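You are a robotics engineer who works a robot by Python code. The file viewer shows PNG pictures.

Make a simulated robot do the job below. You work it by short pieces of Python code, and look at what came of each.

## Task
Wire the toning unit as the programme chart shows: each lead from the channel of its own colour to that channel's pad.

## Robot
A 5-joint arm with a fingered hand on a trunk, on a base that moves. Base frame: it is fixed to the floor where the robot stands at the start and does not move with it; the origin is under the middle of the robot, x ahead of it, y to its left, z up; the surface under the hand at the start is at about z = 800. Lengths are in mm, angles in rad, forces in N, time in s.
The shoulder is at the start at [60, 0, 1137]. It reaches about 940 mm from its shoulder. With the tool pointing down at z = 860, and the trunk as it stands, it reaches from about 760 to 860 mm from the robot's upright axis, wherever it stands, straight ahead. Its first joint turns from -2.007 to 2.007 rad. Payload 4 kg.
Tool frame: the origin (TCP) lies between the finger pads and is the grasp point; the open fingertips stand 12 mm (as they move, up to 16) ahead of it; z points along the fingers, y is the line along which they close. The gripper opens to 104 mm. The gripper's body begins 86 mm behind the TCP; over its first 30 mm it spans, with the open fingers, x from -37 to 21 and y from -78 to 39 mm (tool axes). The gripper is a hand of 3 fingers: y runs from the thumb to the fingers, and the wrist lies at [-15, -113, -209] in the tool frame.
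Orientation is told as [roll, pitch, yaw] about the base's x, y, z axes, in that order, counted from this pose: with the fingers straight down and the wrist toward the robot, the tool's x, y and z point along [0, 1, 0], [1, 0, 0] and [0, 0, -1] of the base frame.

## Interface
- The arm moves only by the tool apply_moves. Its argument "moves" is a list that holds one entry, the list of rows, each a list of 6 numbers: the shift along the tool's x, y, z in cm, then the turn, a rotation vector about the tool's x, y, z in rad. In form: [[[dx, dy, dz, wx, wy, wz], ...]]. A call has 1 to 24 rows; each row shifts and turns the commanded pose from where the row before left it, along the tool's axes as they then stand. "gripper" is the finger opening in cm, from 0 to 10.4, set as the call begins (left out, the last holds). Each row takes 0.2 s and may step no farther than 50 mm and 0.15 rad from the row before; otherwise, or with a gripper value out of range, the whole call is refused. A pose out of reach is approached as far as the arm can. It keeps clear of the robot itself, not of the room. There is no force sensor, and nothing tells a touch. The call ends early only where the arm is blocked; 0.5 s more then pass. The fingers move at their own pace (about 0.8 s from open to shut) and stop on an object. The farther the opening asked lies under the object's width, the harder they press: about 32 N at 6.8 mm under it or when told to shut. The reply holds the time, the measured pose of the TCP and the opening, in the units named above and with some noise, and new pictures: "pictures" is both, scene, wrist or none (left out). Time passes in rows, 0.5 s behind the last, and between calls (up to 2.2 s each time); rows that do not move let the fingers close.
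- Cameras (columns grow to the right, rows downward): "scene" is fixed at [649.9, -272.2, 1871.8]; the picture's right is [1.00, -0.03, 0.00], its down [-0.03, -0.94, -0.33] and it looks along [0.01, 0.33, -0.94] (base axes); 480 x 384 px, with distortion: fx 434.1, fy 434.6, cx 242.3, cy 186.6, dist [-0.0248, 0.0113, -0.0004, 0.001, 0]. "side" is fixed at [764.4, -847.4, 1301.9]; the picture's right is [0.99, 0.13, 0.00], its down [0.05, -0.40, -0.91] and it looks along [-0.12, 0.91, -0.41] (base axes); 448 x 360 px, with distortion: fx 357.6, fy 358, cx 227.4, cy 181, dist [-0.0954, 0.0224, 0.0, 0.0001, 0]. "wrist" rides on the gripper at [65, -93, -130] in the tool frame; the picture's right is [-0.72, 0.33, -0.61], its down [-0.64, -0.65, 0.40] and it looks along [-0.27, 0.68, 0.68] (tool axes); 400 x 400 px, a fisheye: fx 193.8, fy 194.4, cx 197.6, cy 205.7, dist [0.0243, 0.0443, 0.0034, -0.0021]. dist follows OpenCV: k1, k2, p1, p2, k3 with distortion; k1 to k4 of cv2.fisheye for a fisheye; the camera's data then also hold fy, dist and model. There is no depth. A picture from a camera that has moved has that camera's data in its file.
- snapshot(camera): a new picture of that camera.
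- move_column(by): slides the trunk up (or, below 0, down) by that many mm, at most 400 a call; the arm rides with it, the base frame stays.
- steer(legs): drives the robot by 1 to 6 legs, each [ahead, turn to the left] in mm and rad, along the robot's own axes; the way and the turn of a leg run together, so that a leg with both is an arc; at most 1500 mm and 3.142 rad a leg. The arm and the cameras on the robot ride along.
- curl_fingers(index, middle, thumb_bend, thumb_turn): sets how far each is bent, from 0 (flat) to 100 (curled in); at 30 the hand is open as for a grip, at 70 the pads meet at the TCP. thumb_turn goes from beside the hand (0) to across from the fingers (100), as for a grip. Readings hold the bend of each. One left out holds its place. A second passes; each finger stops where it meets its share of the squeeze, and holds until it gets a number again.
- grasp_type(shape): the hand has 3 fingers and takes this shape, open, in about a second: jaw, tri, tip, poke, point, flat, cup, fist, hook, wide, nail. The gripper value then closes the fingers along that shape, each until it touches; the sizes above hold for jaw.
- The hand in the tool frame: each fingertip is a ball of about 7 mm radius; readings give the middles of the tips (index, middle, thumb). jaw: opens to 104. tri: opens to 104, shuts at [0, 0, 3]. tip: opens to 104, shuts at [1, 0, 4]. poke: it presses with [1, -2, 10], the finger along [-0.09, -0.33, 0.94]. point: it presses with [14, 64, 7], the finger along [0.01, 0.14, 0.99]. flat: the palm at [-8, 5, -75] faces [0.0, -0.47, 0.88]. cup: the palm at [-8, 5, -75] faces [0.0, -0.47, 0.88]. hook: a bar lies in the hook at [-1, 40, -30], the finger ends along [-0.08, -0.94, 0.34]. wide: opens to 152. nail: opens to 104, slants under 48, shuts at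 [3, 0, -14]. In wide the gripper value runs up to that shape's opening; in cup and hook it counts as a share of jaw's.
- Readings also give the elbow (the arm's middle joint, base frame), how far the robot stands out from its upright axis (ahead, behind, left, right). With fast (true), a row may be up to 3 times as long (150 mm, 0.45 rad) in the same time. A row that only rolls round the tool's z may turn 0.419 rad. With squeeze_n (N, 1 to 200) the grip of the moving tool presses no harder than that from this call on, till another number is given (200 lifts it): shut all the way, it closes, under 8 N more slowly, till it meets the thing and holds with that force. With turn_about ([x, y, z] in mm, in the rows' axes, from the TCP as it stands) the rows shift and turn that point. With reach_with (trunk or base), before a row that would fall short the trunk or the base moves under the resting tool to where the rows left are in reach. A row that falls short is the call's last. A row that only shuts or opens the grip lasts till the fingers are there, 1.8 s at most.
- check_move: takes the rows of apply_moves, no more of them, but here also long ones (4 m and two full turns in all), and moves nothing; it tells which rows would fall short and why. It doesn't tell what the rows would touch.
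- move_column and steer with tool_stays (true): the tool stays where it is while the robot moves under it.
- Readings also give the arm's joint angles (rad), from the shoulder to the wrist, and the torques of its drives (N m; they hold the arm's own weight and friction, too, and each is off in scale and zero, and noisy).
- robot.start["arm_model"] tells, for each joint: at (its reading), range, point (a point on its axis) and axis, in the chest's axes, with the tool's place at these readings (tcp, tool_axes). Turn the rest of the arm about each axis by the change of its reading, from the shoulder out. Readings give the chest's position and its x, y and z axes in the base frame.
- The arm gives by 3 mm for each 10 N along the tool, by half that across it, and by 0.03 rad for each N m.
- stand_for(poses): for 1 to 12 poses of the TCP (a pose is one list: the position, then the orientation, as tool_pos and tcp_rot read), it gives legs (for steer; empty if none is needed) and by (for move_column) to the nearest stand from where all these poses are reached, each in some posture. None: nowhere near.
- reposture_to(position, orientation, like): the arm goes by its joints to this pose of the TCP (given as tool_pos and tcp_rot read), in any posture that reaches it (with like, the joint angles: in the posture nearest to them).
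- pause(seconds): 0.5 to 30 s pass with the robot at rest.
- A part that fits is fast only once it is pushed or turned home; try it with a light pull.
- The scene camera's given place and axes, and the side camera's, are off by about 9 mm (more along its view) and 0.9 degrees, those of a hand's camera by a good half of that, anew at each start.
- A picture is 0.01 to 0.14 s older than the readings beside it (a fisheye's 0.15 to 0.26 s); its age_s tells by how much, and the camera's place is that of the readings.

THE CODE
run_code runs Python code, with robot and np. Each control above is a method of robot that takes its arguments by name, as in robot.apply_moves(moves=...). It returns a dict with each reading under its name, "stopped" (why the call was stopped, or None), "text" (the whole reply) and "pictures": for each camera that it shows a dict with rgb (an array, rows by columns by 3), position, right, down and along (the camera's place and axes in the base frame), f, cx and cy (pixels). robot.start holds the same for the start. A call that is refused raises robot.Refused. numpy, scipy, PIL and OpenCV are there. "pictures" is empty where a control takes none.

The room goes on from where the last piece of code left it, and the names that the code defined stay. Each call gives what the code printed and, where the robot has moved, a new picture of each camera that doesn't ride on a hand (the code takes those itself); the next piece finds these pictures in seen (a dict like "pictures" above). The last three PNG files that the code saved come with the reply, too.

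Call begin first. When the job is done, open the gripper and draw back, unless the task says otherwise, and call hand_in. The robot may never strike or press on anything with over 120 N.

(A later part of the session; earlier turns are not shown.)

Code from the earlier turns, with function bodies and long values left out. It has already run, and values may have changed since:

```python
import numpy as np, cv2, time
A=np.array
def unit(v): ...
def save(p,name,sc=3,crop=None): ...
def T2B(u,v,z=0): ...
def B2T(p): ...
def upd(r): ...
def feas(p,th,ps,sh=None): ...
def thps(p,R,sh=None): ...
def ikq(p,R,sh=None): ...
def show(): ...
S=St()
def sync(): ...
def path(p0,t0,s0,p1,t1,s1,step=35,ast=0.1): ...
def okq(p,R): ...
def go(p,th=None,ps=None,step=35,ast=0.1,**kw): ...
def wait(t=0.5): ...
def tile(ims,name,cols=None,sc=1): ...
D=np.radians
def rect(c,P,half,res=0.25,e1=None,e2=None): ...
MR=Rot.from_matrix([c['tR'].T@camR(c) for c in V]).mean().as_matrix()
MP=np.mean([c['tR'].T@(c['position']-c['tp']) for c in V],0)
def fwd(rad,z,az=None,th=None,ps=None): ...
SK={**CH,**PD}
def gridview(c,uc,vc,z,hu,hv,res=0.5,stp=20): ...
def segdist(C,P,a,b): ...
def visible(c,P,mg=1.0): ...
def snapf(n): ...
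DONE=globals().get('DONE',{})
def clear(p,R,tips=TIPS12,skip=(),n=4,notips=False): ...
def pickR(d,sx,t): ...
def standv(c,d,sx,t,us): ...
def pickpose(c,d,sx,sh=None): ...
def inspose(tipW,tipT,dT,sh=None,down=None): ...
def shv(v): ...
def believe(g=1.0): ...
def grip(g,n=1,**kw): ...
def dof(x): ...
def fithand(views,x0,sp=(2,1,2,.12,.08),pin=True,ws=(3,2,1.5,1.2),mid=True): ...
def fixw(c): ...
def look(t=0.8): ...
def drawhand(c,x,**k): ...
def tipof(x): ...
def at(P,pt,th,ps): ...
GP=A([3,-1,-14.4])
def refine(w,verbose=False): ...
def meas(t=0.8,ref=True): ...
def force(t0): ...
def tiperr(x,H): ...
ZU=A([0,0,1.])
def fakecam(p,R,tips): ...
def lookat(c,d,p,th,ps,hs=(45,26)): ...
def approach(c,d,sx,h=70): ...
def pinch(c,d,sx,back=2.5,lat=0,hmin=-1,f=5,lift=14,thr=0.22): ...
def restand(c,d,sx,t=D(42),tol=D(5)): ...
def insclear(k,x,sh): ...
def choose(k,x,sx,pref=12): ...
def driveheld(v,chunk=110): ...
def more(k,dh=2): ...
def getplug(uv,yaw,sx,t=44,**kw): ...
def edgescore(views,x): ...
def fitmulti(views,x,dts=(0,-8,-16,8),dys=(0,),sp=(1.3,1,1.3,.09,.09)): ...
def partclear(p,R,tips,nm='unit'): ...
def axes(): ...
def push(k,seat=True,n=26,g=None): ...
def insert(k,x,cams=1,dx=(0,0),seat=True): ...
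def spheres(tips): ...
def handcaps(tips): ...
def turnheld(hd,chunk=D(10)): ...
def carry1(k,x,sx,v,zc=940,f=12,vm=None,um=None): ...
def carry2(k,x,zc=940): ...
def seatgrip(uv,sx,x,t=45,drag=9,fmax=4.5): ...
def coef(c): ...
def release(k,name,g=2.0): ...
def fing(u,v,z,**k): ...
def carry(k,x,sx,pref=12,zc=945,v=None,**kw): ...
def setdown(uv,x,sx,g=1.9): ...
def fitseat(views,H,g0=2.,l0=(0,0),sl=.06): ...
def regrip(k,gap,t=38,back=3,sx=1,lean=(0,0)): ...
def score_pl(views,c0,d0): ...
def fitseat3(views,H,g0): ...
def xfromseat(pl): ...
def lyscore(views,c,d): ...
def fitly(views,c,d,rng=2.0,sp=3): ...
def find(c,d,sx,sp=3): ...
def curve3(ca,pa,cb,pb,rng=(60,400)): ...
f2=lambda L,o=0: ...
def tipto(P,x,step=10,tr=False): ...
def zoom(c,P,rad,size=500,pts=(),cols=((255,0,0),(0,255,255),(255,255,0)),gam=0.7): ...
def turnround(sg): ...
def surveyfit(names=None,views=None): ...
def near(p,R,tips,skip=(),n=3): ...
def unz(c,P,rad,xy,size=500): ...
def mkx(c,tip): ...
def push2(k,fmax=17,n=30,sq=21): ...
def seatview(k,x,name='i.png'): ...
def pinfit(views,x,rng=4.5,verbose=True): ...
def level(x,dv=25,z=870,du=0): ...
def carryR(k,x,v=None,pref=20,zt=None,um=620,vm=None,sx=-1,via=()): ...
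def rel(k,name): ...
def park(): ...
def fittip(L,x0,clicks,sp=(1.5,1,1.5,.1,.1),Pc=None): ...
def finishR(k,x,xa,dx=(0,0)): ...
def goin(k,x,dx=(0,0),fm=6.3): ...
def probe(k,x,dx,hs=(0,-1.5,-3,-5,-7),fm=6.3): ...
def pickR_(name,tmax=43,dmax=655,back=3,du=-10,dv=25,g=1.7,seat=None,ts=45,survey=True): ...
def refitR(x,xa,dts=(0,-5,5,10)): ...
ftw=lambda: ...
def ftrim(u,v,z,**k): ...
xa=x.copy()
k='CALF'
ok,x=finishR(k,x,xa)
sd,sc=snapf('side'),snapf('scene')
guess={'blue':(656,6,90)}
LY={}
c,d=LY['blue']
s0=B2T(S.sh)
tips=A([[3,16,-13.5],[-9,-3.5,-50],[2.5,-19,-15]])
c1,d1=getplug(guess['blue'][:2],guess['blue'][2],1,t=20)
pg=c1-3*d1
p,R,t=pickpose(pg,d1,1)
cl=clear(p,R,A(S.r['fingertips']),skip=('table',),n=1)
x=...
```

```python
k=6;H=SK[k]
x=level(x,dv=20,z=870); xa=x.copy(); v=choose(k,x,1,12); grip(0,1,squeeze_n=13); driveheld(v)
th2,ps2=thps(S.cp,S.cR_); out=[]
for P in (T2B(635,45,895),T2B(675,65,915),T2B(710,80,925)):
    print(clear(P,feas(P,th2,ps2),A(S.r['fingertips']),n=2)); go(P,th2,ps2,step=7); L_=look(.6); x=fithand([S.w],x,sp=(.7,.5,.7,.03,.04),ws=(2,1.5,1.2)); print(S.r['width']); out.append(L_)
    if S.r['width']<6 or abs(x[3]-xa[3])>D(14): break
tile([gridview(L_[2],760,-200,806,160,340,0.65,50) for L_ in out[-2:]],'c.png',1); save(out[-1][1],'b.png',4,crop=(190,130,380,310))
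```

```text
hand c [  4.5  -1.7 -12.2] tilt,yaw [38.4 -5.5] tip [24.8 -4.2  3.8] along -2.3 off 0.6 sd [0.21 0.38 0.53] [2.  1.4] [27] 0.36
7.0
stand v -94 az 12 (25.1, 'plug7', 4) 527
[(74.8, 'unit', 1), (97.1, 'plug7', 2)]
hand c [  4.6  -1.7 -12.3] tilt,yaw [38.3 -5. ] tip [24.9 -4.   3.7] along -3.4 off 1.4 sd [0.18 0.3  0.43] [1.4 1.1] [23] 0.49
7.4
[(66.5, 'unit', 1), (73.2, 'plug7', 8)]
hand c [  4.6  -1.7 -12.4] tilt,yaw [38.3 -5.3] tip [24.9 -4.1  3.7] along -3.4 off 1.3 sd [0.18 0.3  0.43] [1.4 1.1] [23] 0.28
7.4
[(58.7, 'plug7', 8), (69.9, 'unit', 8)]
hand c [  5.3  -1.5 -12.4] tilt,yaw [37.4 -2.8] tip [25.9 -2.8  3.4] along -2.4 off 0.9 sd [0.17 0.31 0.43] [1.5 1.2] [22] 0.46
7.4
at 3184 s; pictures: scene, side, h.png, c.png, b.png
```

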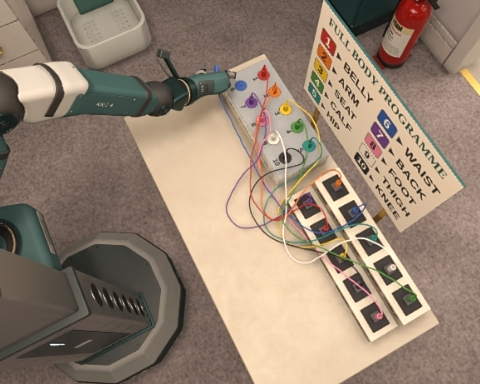

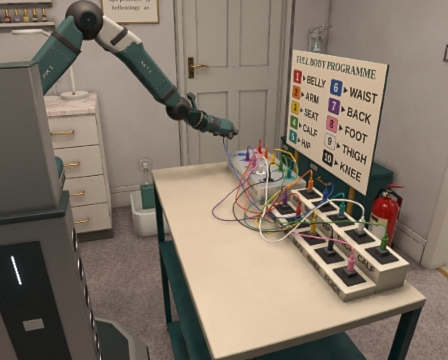

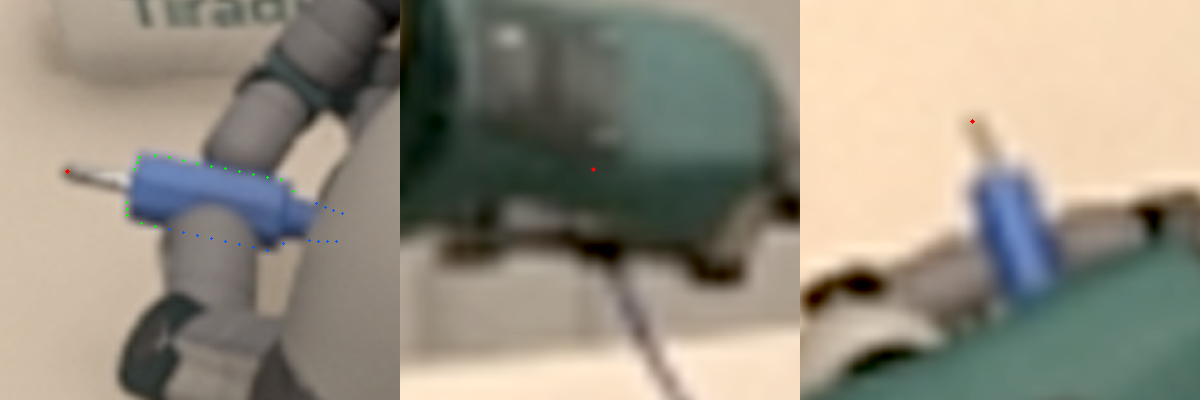

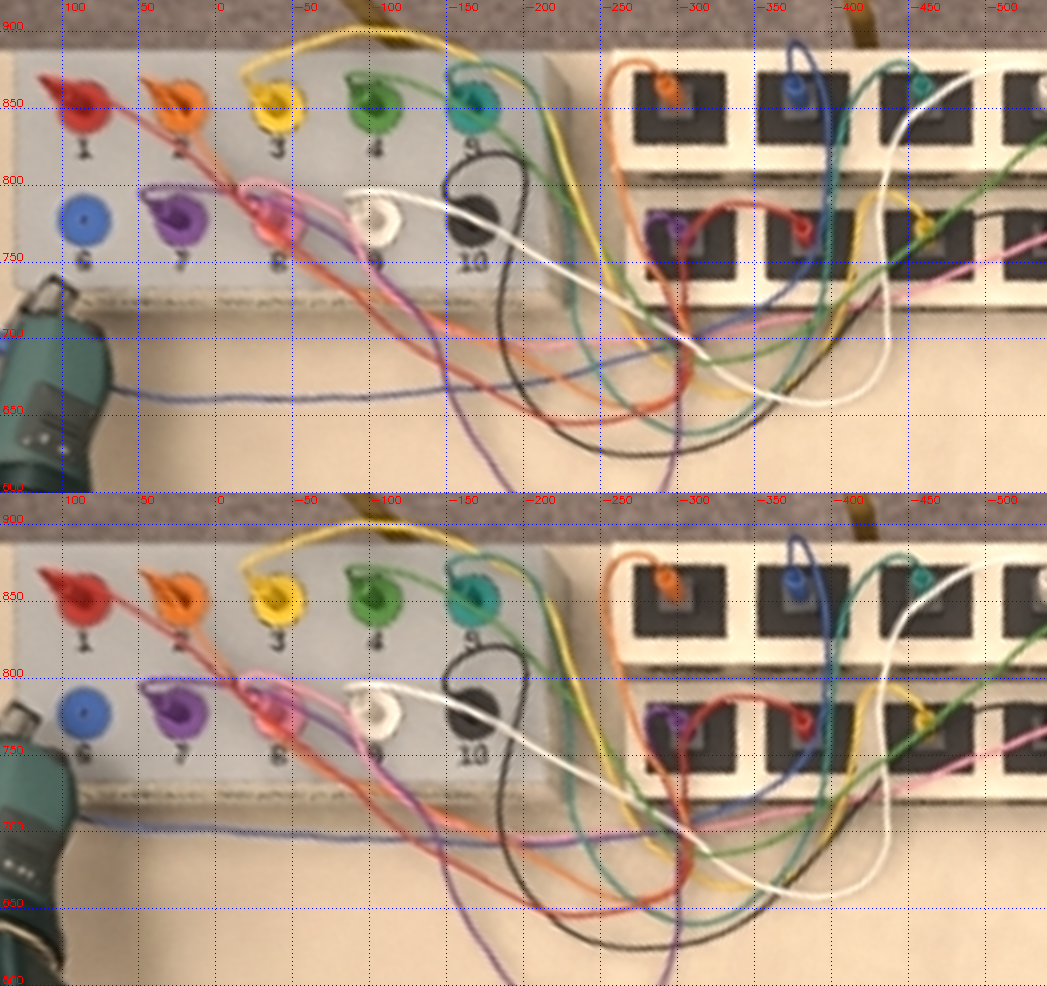

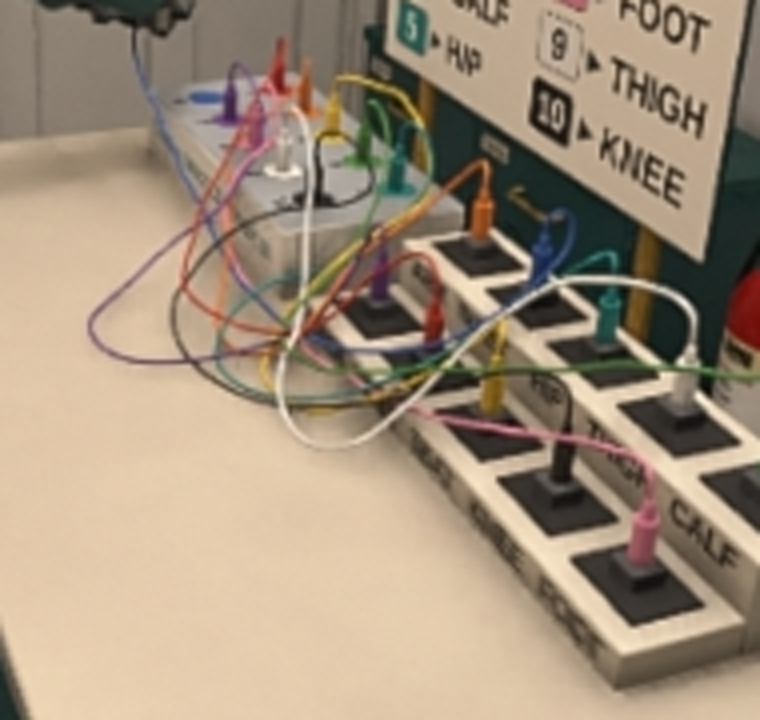

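```python
out=[]
for P in (T2B(725,95,925),T2B(737,108,925)):
    print(clear(P,feas(P,th2,ps2),A(S.r['fingertips']),n=2)); go(P,th2,ps2,step=5); L_=look(.6); x=fithand([S.w],x,sp=(.7,.5,.7,.03,.04),ws=(2,1.5,1.2)); print(S.r['width']); out.append(L_)
    if S.r['width']<6 or abs(x[3]-xa[3])>D(14): break
p,R,th,ps=inspose(T2B(738,45,888),tipof(x),dof(x))
t0_,s0_=thps(S.cp,S.cR_); cl=[clear(a,b,A(S.r['fingertips']),n=1)[0] for a,b in path(S.cp,t0_,s0_,p,th,ps,30,0.2)]; print(cl)
if min(cl)[0]>15 and S.r['width']>6:
    tipto(T2B(738,45,888),x,8); L_=look(); believe(.8); x=fitmulti(L_[:1],x,dts=(0,-6,6)); out.append(L_); print(S.r['width'])
tile([gridview(L_[2],760,-200,806,160,340,0.65,50) for L_ in out[-2:]],'c.png',1); save(out[-1][1],'b.png',4,crop=(190,130,380,310)); tile([drawhand(S.w,x,size=400),S.w['rgb']],'h.png',sc=1.5)
```

```text
[(62.0, 'plug7', 8), (69.9, 'unit', 8)]
hand c [  4.6  -1.7 -12.4] tilt,yaw [38.4 -5.6] tip [24.9 -4.2  3.6] along -3.0 off 0.8 sd [0.18 0.3  0.43] [1.4 1.1] [27] 0.53
7.4
[(69.2, 'plug7', 8), (69.9, 'unit', 8)]
hand c [  4.5  -1.6 -12.5] tilt,yaw [38.2 -5.9] tip [24.8 -4.3  3.5] along -2.9 off 0.8 sd [0.18 0.3  0.43] [1.4 1.1] [24] 0.44
7.4
[(68.1, 'unit', 3), (65.9, 'unit', 3), (62.3, 'unit', 4), (59.0, 'unit', 4), (56.1, 'unit', 4), (53.5, 'unit', 4), (51.4, 'unit', 4), (49.7, 'unit', 4), (48.5, 'unit', 4), (47.9, 'unit', 4), (43.5, 'plug7', 4)]
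hand c [  5.1  -1.6 -12.1] tilt,yaw [33.3 -5.6] tip [26.7 -4.1  2.1] along -2.9 off 1.1 sd [0.28 0.46 0.64] [3.  2.1] [26] 0.36 score 1036
7.3
at 3196 s; pictures: scene, side, c.png, b.png, h.png
```

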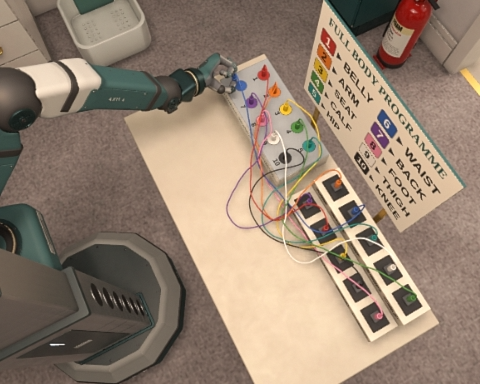

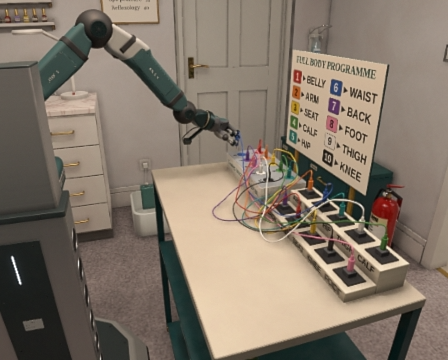

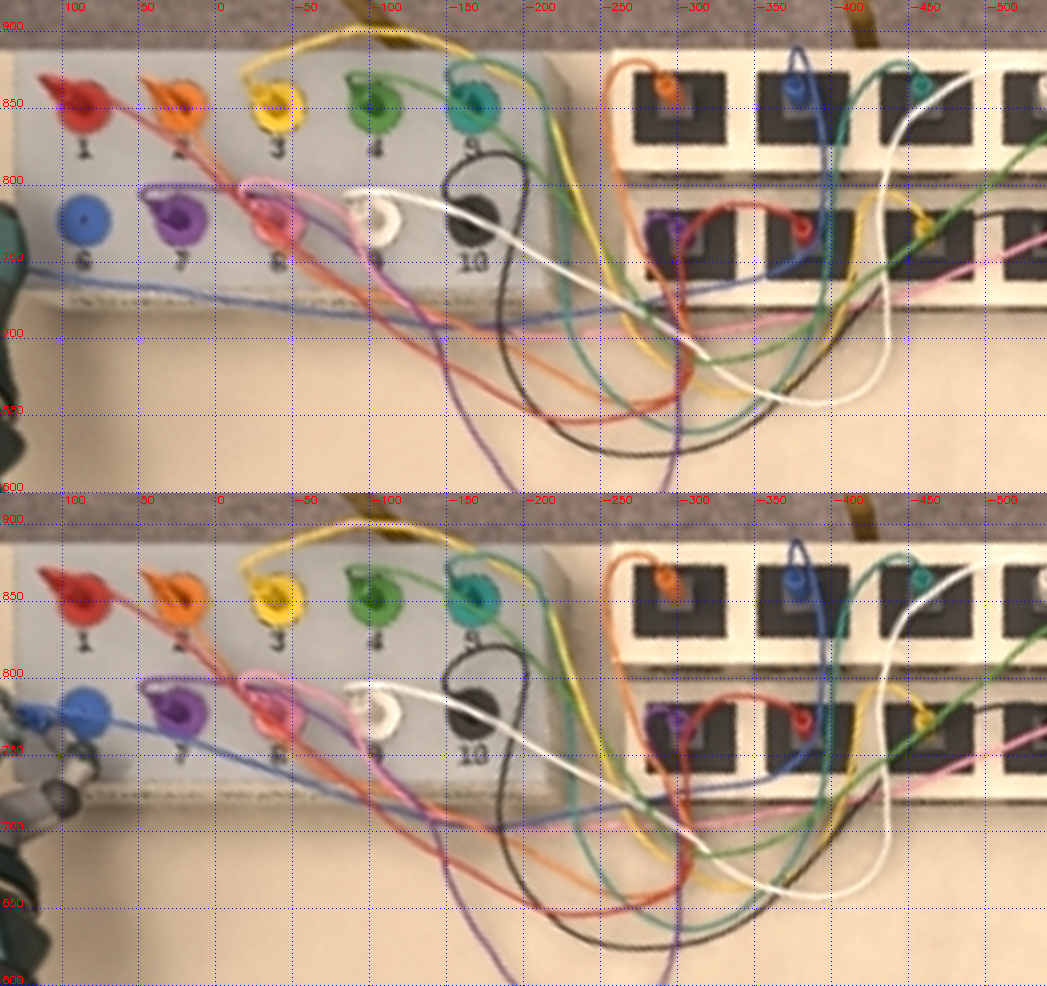

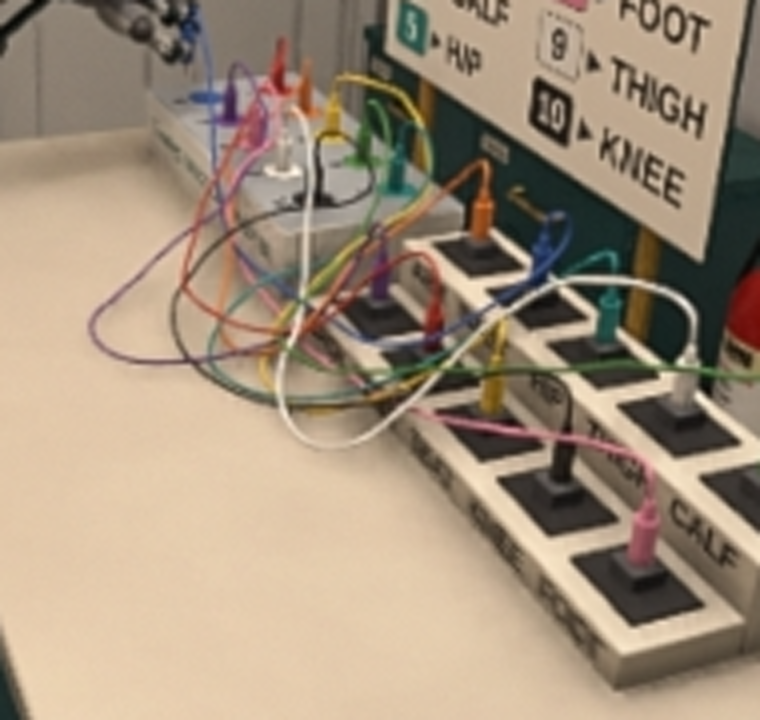

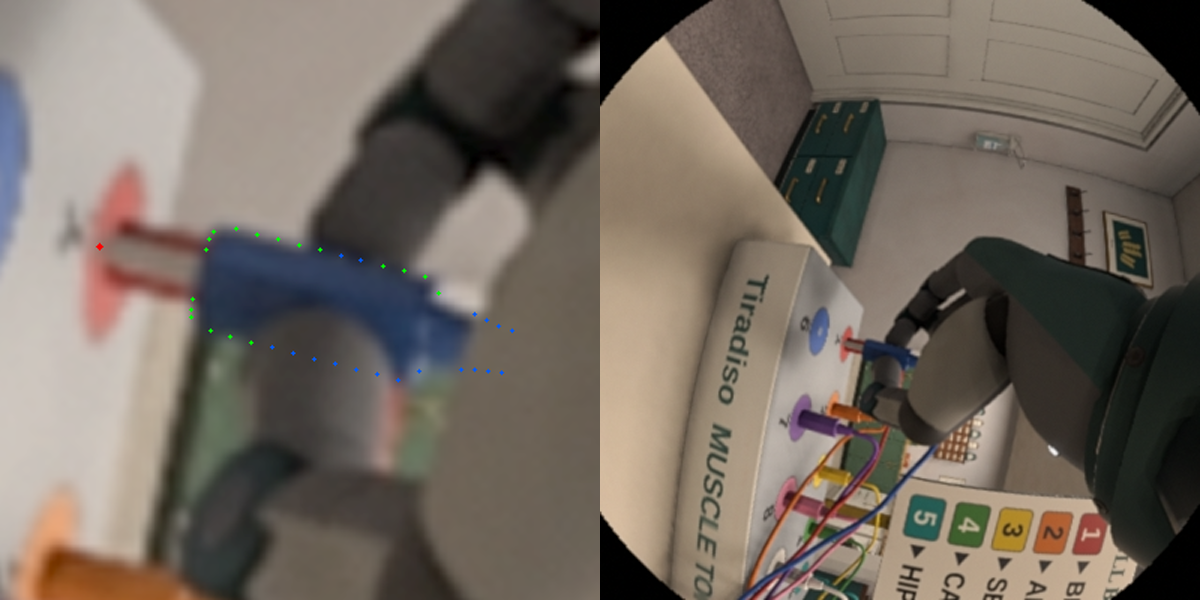

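```python
print(tipto(T2B(755,52,876),x,5)); meas(); believe(.7)
print(tipto(H+10*ZU,x,5,True)); Lb=look(.5); x=fitmulti(Lb,x,dts=(0,-5,5),sp=(.8,.6,.8,.05,.05)); print(S.r['width'],tiperr(x,H),insclear(k,x,S.sh)[0])
tp=S.mp+S.mR@tipof(x)
tile([drawhand(c_,x,extra=[H],size=450,rad=None if i==0 else 16) for i,c_ in enumerate(Lb)]+[zoom(c_,H+18*ZU,r_,450) for c_,r_ in zip(Lb,(36,16,16))],'h.png',3)
```

```text
[(31.1, 'plug7', 4), (36.2, 'unit', 4)]
[-0.243  0.502 -0.135]
hand c [  4.9  -1.7 -12.3] tilt,yaw [36.  -4.1] tip [25.9 -3.5  3. ] along -2.4 off 0.5 sd [0.13 0.19 0.23] [1.2 1. ] [28, 23, 16] 0.62 score 3420
6.8 [ 1.1  0.5 10.2] (23.7, 'plug7', 4)
at 3203 s; pictures: scene, side, h.png
```

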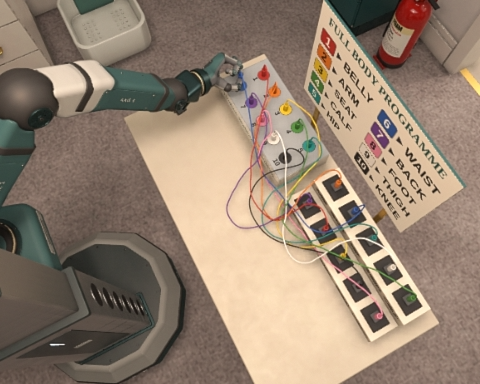

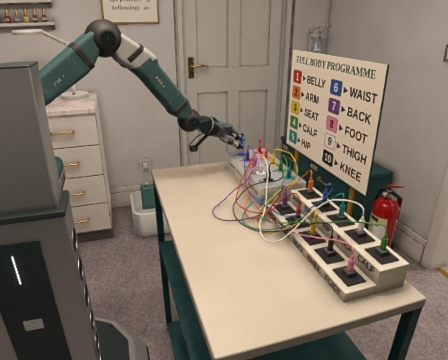

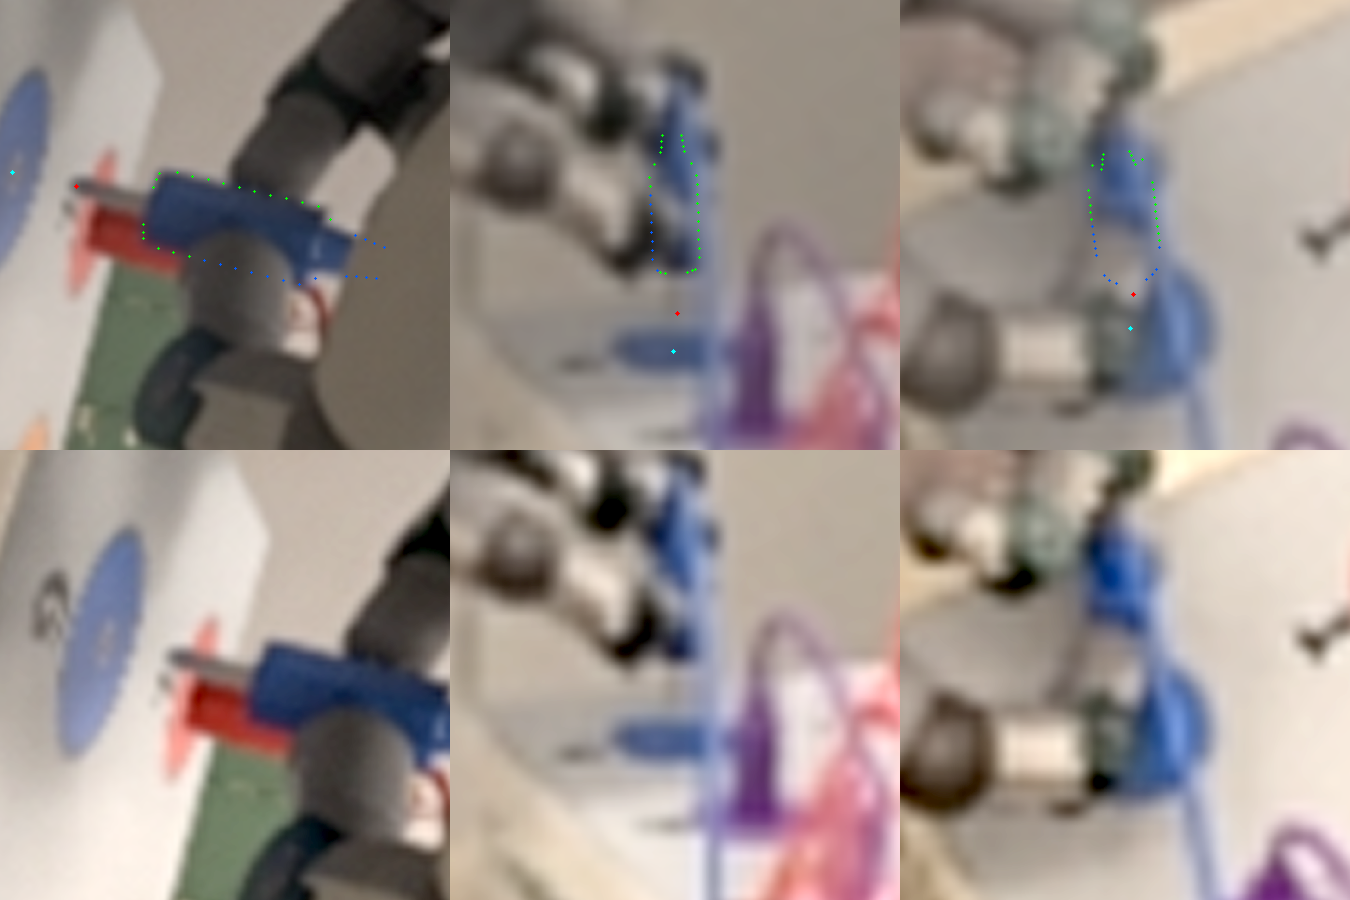

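```python
x=mkx((5.0,-1.65,-12.2),(26.3,-3.7,2.6)); grip(0,1,squeeze_n=16); print(tipto(H+6*ZU,x,4,True))
x=fithand([S.w],x,sp=(.5,.4,.5,.015,.04),ws=(2,1.5,1.2))
ok=goin(k,x); print(ok)
```

```text
[-0.464  0.126  0.351]
hand c [  4.8  -1.6 -12.2] tilt,yaw [34.8 -5.1] tip [26.1 -3.8  2.5] along -2.6 off 0.9 sd [0.16 0.25 0.35] [0.8 0.8] [26] 0.52
hover [-0.1 -0.1  3.3]
0 [-0.3  0.6  0.4] 7.0 [-0.1 -0.3  2.1]
-1.5 [-0.4  0.3 -1.3] 6.8 [-0.1 -0.7 -0. ]
-3 [-0.7  0.1 -2.3] 7.1 [-2.3 -1.3  1.9]
-5 [-0.6  0.8 -3.2] 6.8 [-1.9 -1.4  3.3]
-7 [-0.4  0.5 -5.2] 6.8 [-2.6 -1.2  3.2]
hand c [  4.1  -1.4 -12.8] tilt,yaw [37.1 -6.9] tip [24.7 -4.5  2.8] along -2.8 off 0.8 sd [0.27 0.49 0.68] [2.9 2.1] [24] 0.53
[-0.4 -0.3 -7.2] 5.8 [-2.4 -1.6  5.3]
[-0.8  0.1 -8.9] 5.8 [-3.4 -2.1  8.5]
[-1.4  0.3 -9.4] 5.9 [-4.2 -1.9 10.6]
[ -0.9   0.5 -11.1] 5.9 [-4.4 -3.3  9.5]
[ -0.  -0. -14.] 5.9 [-3.5 -3.   9. ]
[ -0.8  -0.9 -14.6] 5.9 [-3.3 -1.9 12. ]
[ -0.7  -0.8 -14.8] 6.2 [-4.9 -3.  14.4]
[ -0.9  -0.6 -14.8] 6.2 [-5.6 -4.7 16.2]
[ -0.8   0.  -14.8] 6.2 [-7.1 -6.  19. ]
HOME
  gap 0.5 (sd 0.2) lean [-0.8 -0.4] [15, 18] 0.73
True
at 3233 s; pictures: scene, side, i.png
```

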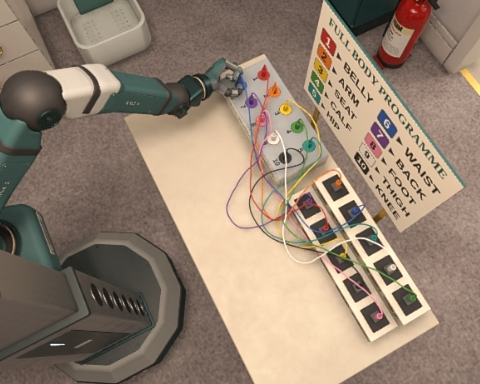

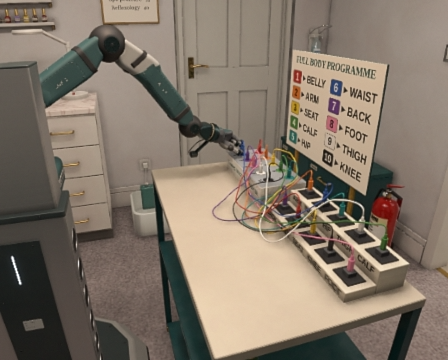

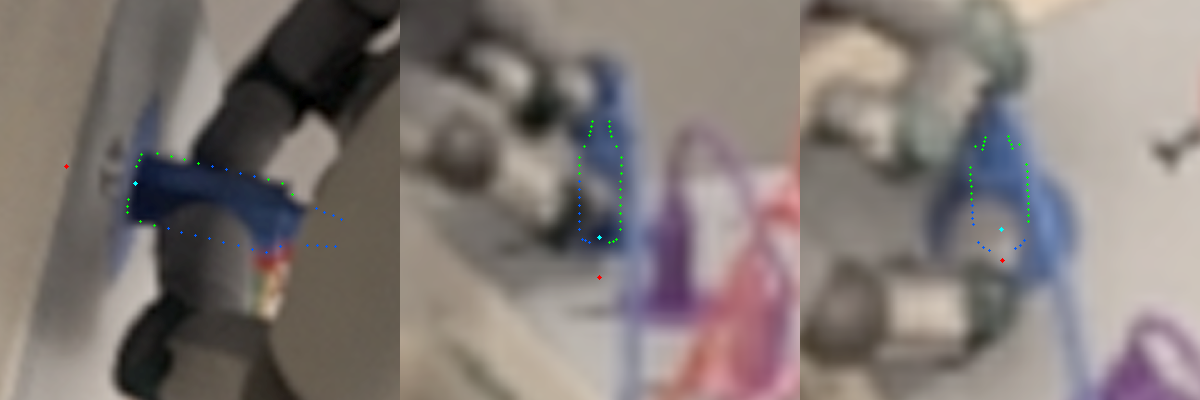

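```python
xs=release(6,'blue',1.9); show(); print(len(DONE),DONE)
w=S.w; print(B2T(w['position']),B2T(S.mp))
def campose(C,th,ps):
    p=C.copy()
    for i in range(8): R=feas(p,th,ps); p=C-R@MP
    return p,R
tips=A(S.r['fingertips'])
for th_,ps_ in ((70,-65),(80,-80),(90,-90),(100,-90)):
    p,R=campose(T2B(650,0,885),D(th_),D(ps_)); Pp,Rr,I=spheres(tips); Q=B2T(p+Pp@R.T)
    print(th_,ps_,B2T(p).round(0),B2T(R@MR[:,2]).round(2),clear(p,R,tips,n=2),(Q[:,2]-Rr)[I<14].min().round(0),okq(p,R))
```

```text
eased [-0.6 -3.4  2.6]
open 19.4 [-0.4  1.4 -0.1]
way out (8, 3)
  gap 0.9 (sd 0.3) lean [-1.3 -0.6] [25, 19] 1.01
t 3241.2 T [728.5  70.5 944.4] th,ps [ 66.6 -63.2] w 19.3 q [ 1.271  0.609  1.84  -0.466 -1.101] chz 1056.0 stop None
20 {2: 'orange', 5: 'teal', 4: 'green', 10: 'black', 3: 'yellow', 9: 'white', 7: 'purple', 8: 'pink', 'BACK': 'purple', 1: 'red', 'BELLY': 'red', 'SEAT': 'yellow', 'ARM': 'orange', 'WAIST': 'blue', 'HIP': 'teal', 'KNEE': 'black', 'FOOT': 'pink', 'THIGH': 'white', 'CALF': 'green', 6: 'blue'}
[553.679  54.104 963.933] [728.471  70.998 944.319]
70 -65 [823.  -4. 884.] [ 0.98  0.17 -0.04] [(-4.7, 'plug7', 5), (0.9, 'plug1', 1)] 878.0 True
80 -80 [819.  18. 920.] [0.95 0.28 0.12] [(17.9, 'plug7', 4), (18.4, 'plug1', 1)] 912.0 True
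90 -90 [807.  31. 950.] [0.9  0.35 0.27] [(41.6, 'plug7', 5), (44.6, 'plug6', 9)] 920.0 True
100 -90 [794.  28. 977.] [0.84 0.33 0.43] [(58.5, 'plug7', 5), (61.4, 'table', 14)] 906.0 True
at 3241 s; pictures: scene, side, r.png
```

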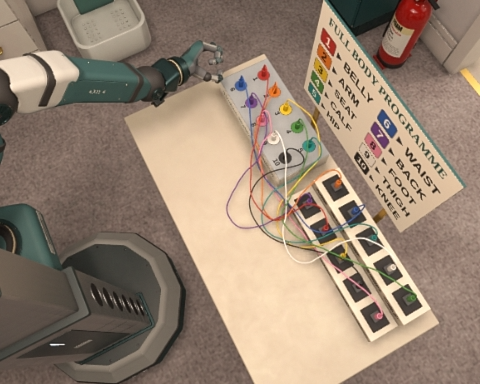

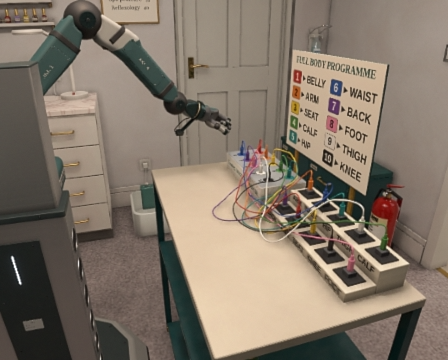

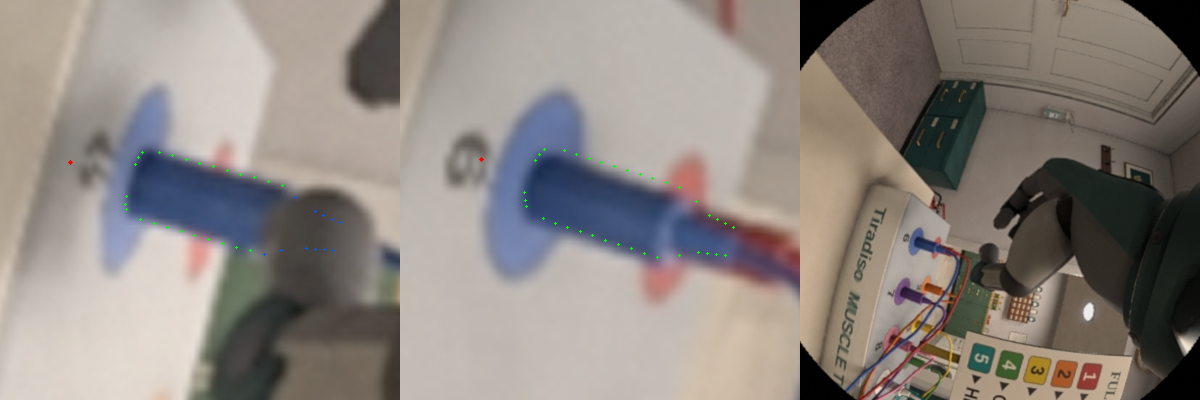

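```python
TH,PS=D(97),D(-90); VW=[]
def camto(u,v,z,step=15):
    p,R=campose(T2B(u,v,z),TH,PS); t0_,s0_=thps(S.cp,S.cR_)
    cl=min(clear(a,b,A(S.r['fingertips']),n=1)[0] for a,b in path(S.cp,t0_,s0_,p,TH,PS,20,0.15)); assert cl[0]>18,cl
    go(p,TH,PS,step=step,ast=0.08); meas(1.0,ref=False); VW.append(S.w); return cl
def upright(w,k,res=0.14):
    H=SK[k]; e=H-w['position']; e[2]=0; e=unit(e); im,G=rect(w,H+15*ZU,(27,19),res,e1=ZU,e2=np.cross(ZU,e))
    im=np.clip(255*(im/255.)**0.75,0,255).astype(np.uint8).copy()
    for z in (0,26):
        r=int(round((27+15-z)/res)); im[r,:14]=(255,0,0); im[r,-14:]=(255,0,0)
    cv2.putText(im,'%s %.0f'%(k,np.degrees(np.arcsin(unit(w['position']-H)[2]))),(4,16),0,0.55,(255,255,255),2); return im
go(T2B(690,60,990),step=20)
print(camto(600,60,960,20))
for v_ in (60,-10,-80,-150,-200): print(v_,camto(640 if v_>-140 else 625,v_,890))
camto(590,-200,950)
sel={1:1,2:2,3:3,4:4,5:5,6:1,7:2,8:3,9:4,10:5}
def bestview(k,n=1):
    H=SK[k]; o=[]
    for i,w in enumerate(VW):
        d_=np.linalg.norm(w['position']-H); el=np.degrees(np.arcsin(unit(w['position']-H)[2])); P=H+A([[0,0,0],[0,0,13],[0,0,28.]])
        if not visible(w,P,4).all() or el<3 or el>22: continue
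        blk=min([segdist(w['position'],H[None]+2*ZU,SK[j],SK[j]+30*ZU)[0] for j in DONE if j!=k])
        o.append((d_+(200 if blk<13 else 0),i))
    return [i for _,i in sorted(o)[:n]]
tile([upright(VW[bestview(k)[0]],k) for k in range(1,11)],'h.png',5)
```

```text
(123.7, 'plug6', 0)
60 (63.1, 'plug6', 4)
-10 (60.3, 'plug7', 5)
-80 (55.0, 'plug7', 9)
-150 (57.3, 'plug7', 9)
-200 (56.3, 'plug9', 9)
at 3261 s; pictures: scene, side, h.png
```

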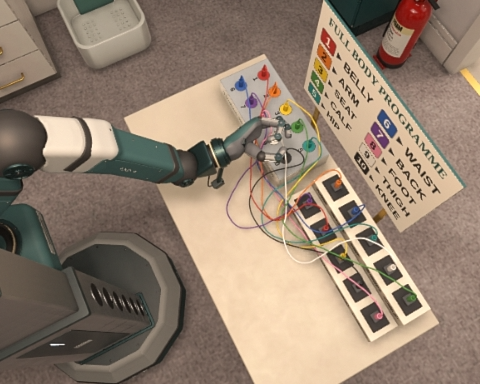

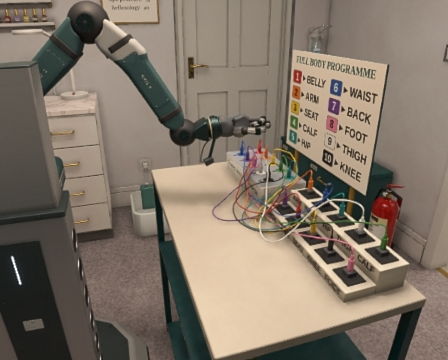

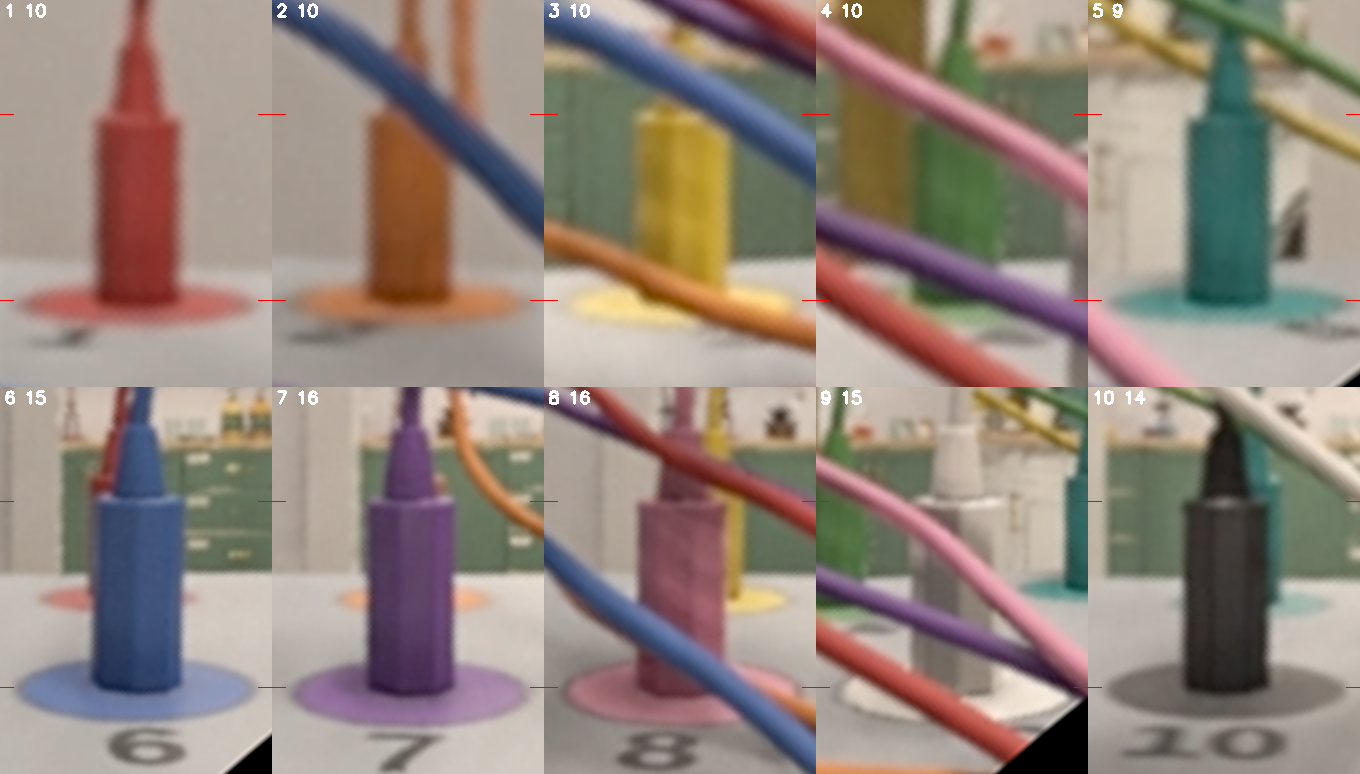

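```python
camto(570,-200,985); shv(-470); sync()
print(camto(585,-330,930,20))
for u_,v_,z_ in ((600,-290,895),(600,-370,895),(615,-450,895),(640,-500,897),(645,-570,897),(645,-650,897),(635,-650,866),(635,-580,866),(620,-510,868)): print(v_,camto(u_,v_,z_))
camto(580,-510,950)
names=['ARM','WAIST','HIP','THIGH','CALF','BACK','BELLY','SEAT','KNEE','FOOT']
tile([upright(VW[bestview(k)[0]],k) for k in names],'h.png',5)
tile([upright(VW[bestview(k,2)[-1]],k) for k in names],'g.png',5)
```

```text
(107.5, 'table', 14)
-290 (72.5, 'table', 14)
-370 (72.5, 'table', 14)
-450 (72.5, 'table', 14)
-500 (63.0, 'plugHIP', 1)
-570 (59.5, 'plugTHIGH', 2)
-650 (58.0, 'plugCALF', 2)
-650 (38.3, 'plugCALF', 2)
-580 (36.1, 'plugCALF', 2)
-510 (40.7, 'plugTHIGH', 1)
at 3297 s; pictures: scene, side, h.png, g.png
```

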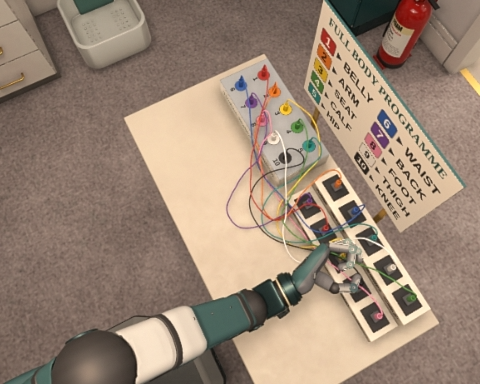

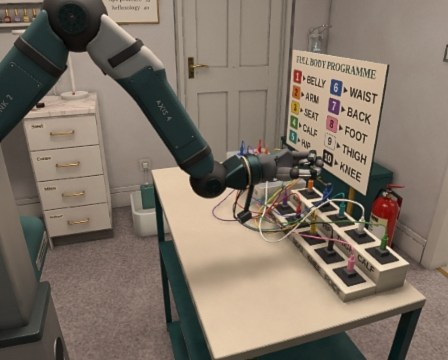

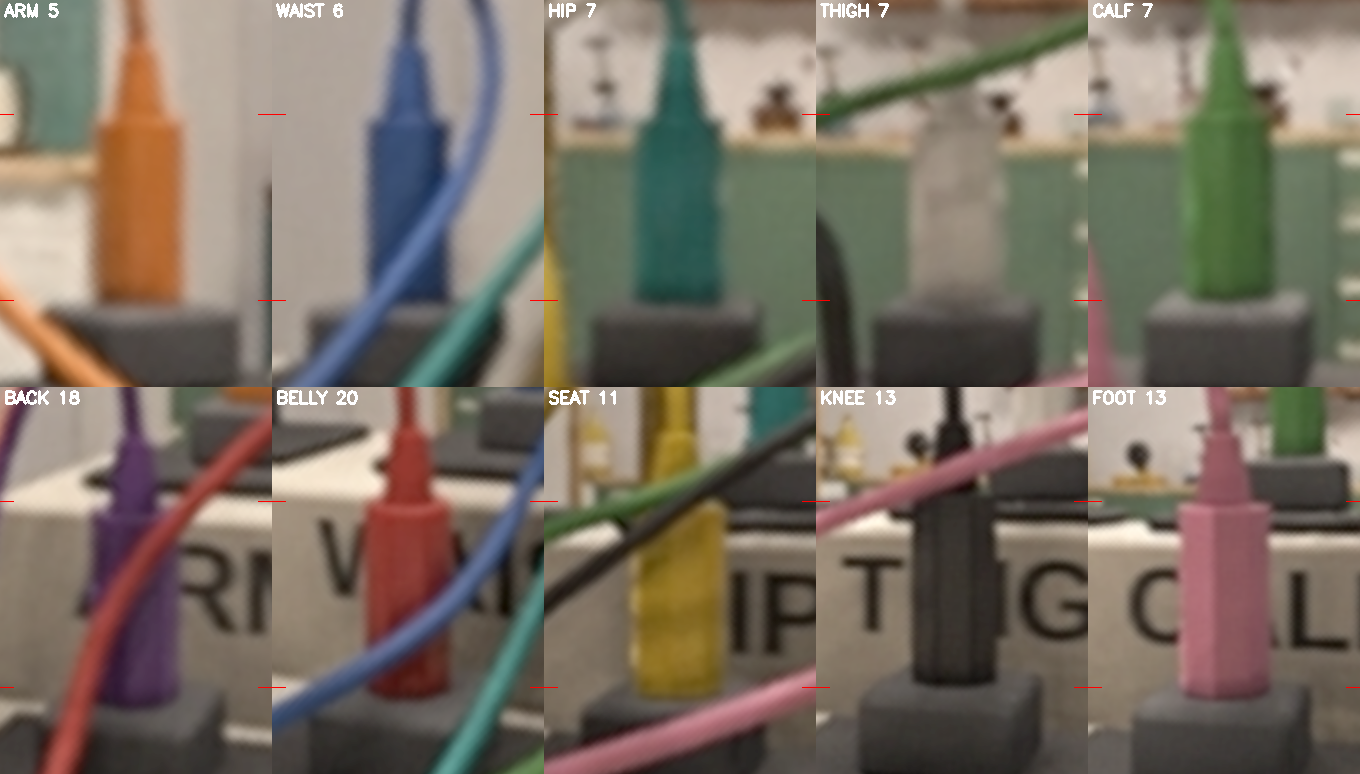

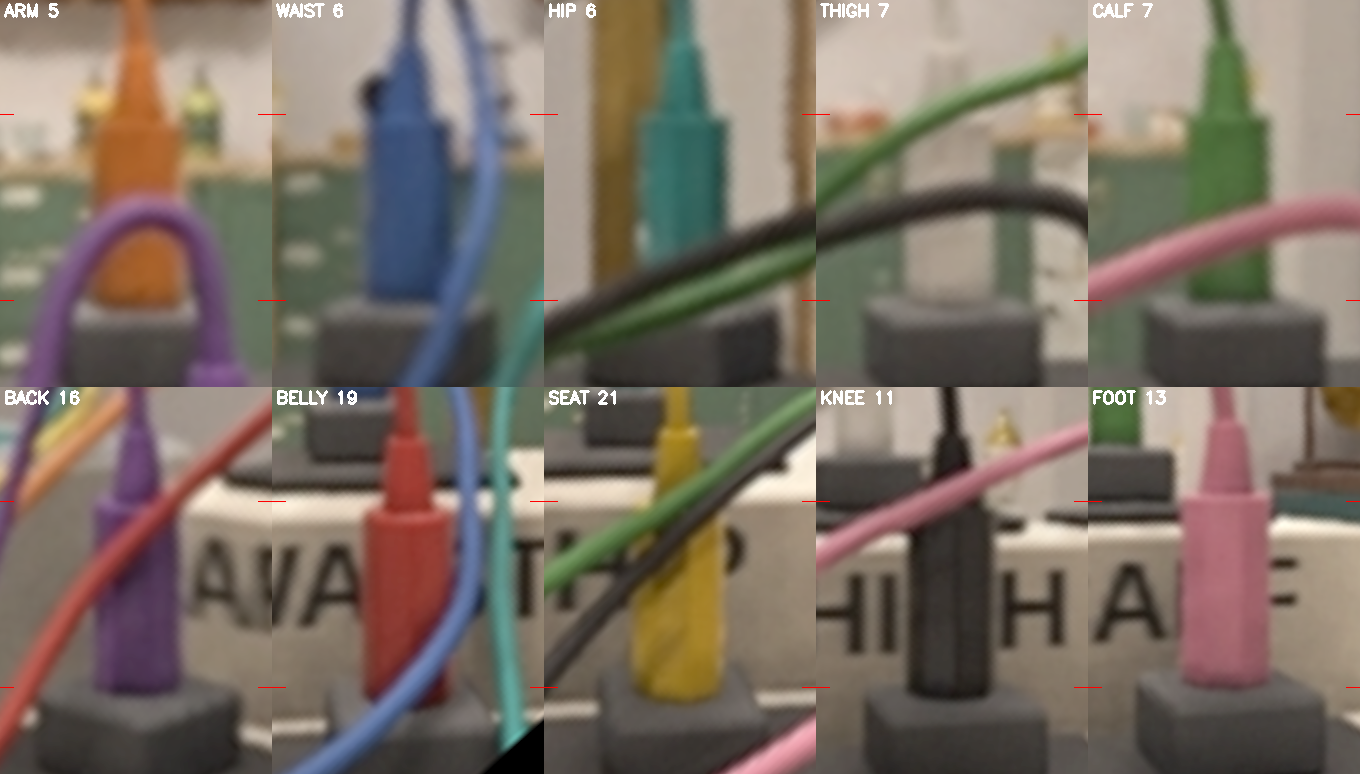

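```python
camto(540,-470,1000,20)
go(T2B(560,-450,1010),D(55),D(0),step=20,ast=0.08); go(T2B(600,-450,960),step=20); meas(1.0,ref=False); wl=S.w
im,G=rect(wl,T2B(716,-466,850),(70,215),0.35,e1=ZU,e2=T2B(0,1)); save(im,'g.png',1)
go(T2B(540,-450,1030),step=25)
fwd(430,1060,D(35),D(35),0); upd(robot.grasp_type(shape='jaw')); grip(10.0,5,squeeze_n=200)
a0=snapf('side'); wait(20); sd,sc=snapf('side'),snapf('scene'); show()
print('change in 20 s',np.abs(cv2.GaussianBlur(a0['rgb'].astype(float)-sd['rgb'].astype(float),(0,0),1.0))[130:310,200:420].max().round(1))
save(sd,'b.png',4,crop=(190,40,425,310)); save(gridview(sc,700,-280,806,210,440,0.65,1000),'c.png',1)
sc0=robot.start['pictures']['scene']['rgb'].astype(float)
for nm,(x0_,y0_,x1_,y1_) in {'unit':(218,50,262,82),'rack':(385,318,432,345),'chart':(330,10,460,190)}.items():
    a=sc0[y0_:y1_,x0_:x1_].mean(2).astype(np.float32); b=sc['rgb'][y0_:y1_,x0_:x1_].mean(2).astype(np.float32); print(nm,np.round(cv2.phaseCorrelate(a,b)[0],2))
```

```text
t 3332.0 T [ 414.  -221.3 1059.8] th,ps [35.1  0.2] w 97.6 q [ 0.984 -0.145  2.18   0.494  0.005] chz 1058.0 stop None
change in 20 s 1.9
unit [ 0.6  -0.56]
rack [0.05 0.5 ]
chart [ 0.5 -0. ]
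at 3332 s; pictures: scene, side, g.png, b.png, c.png
```

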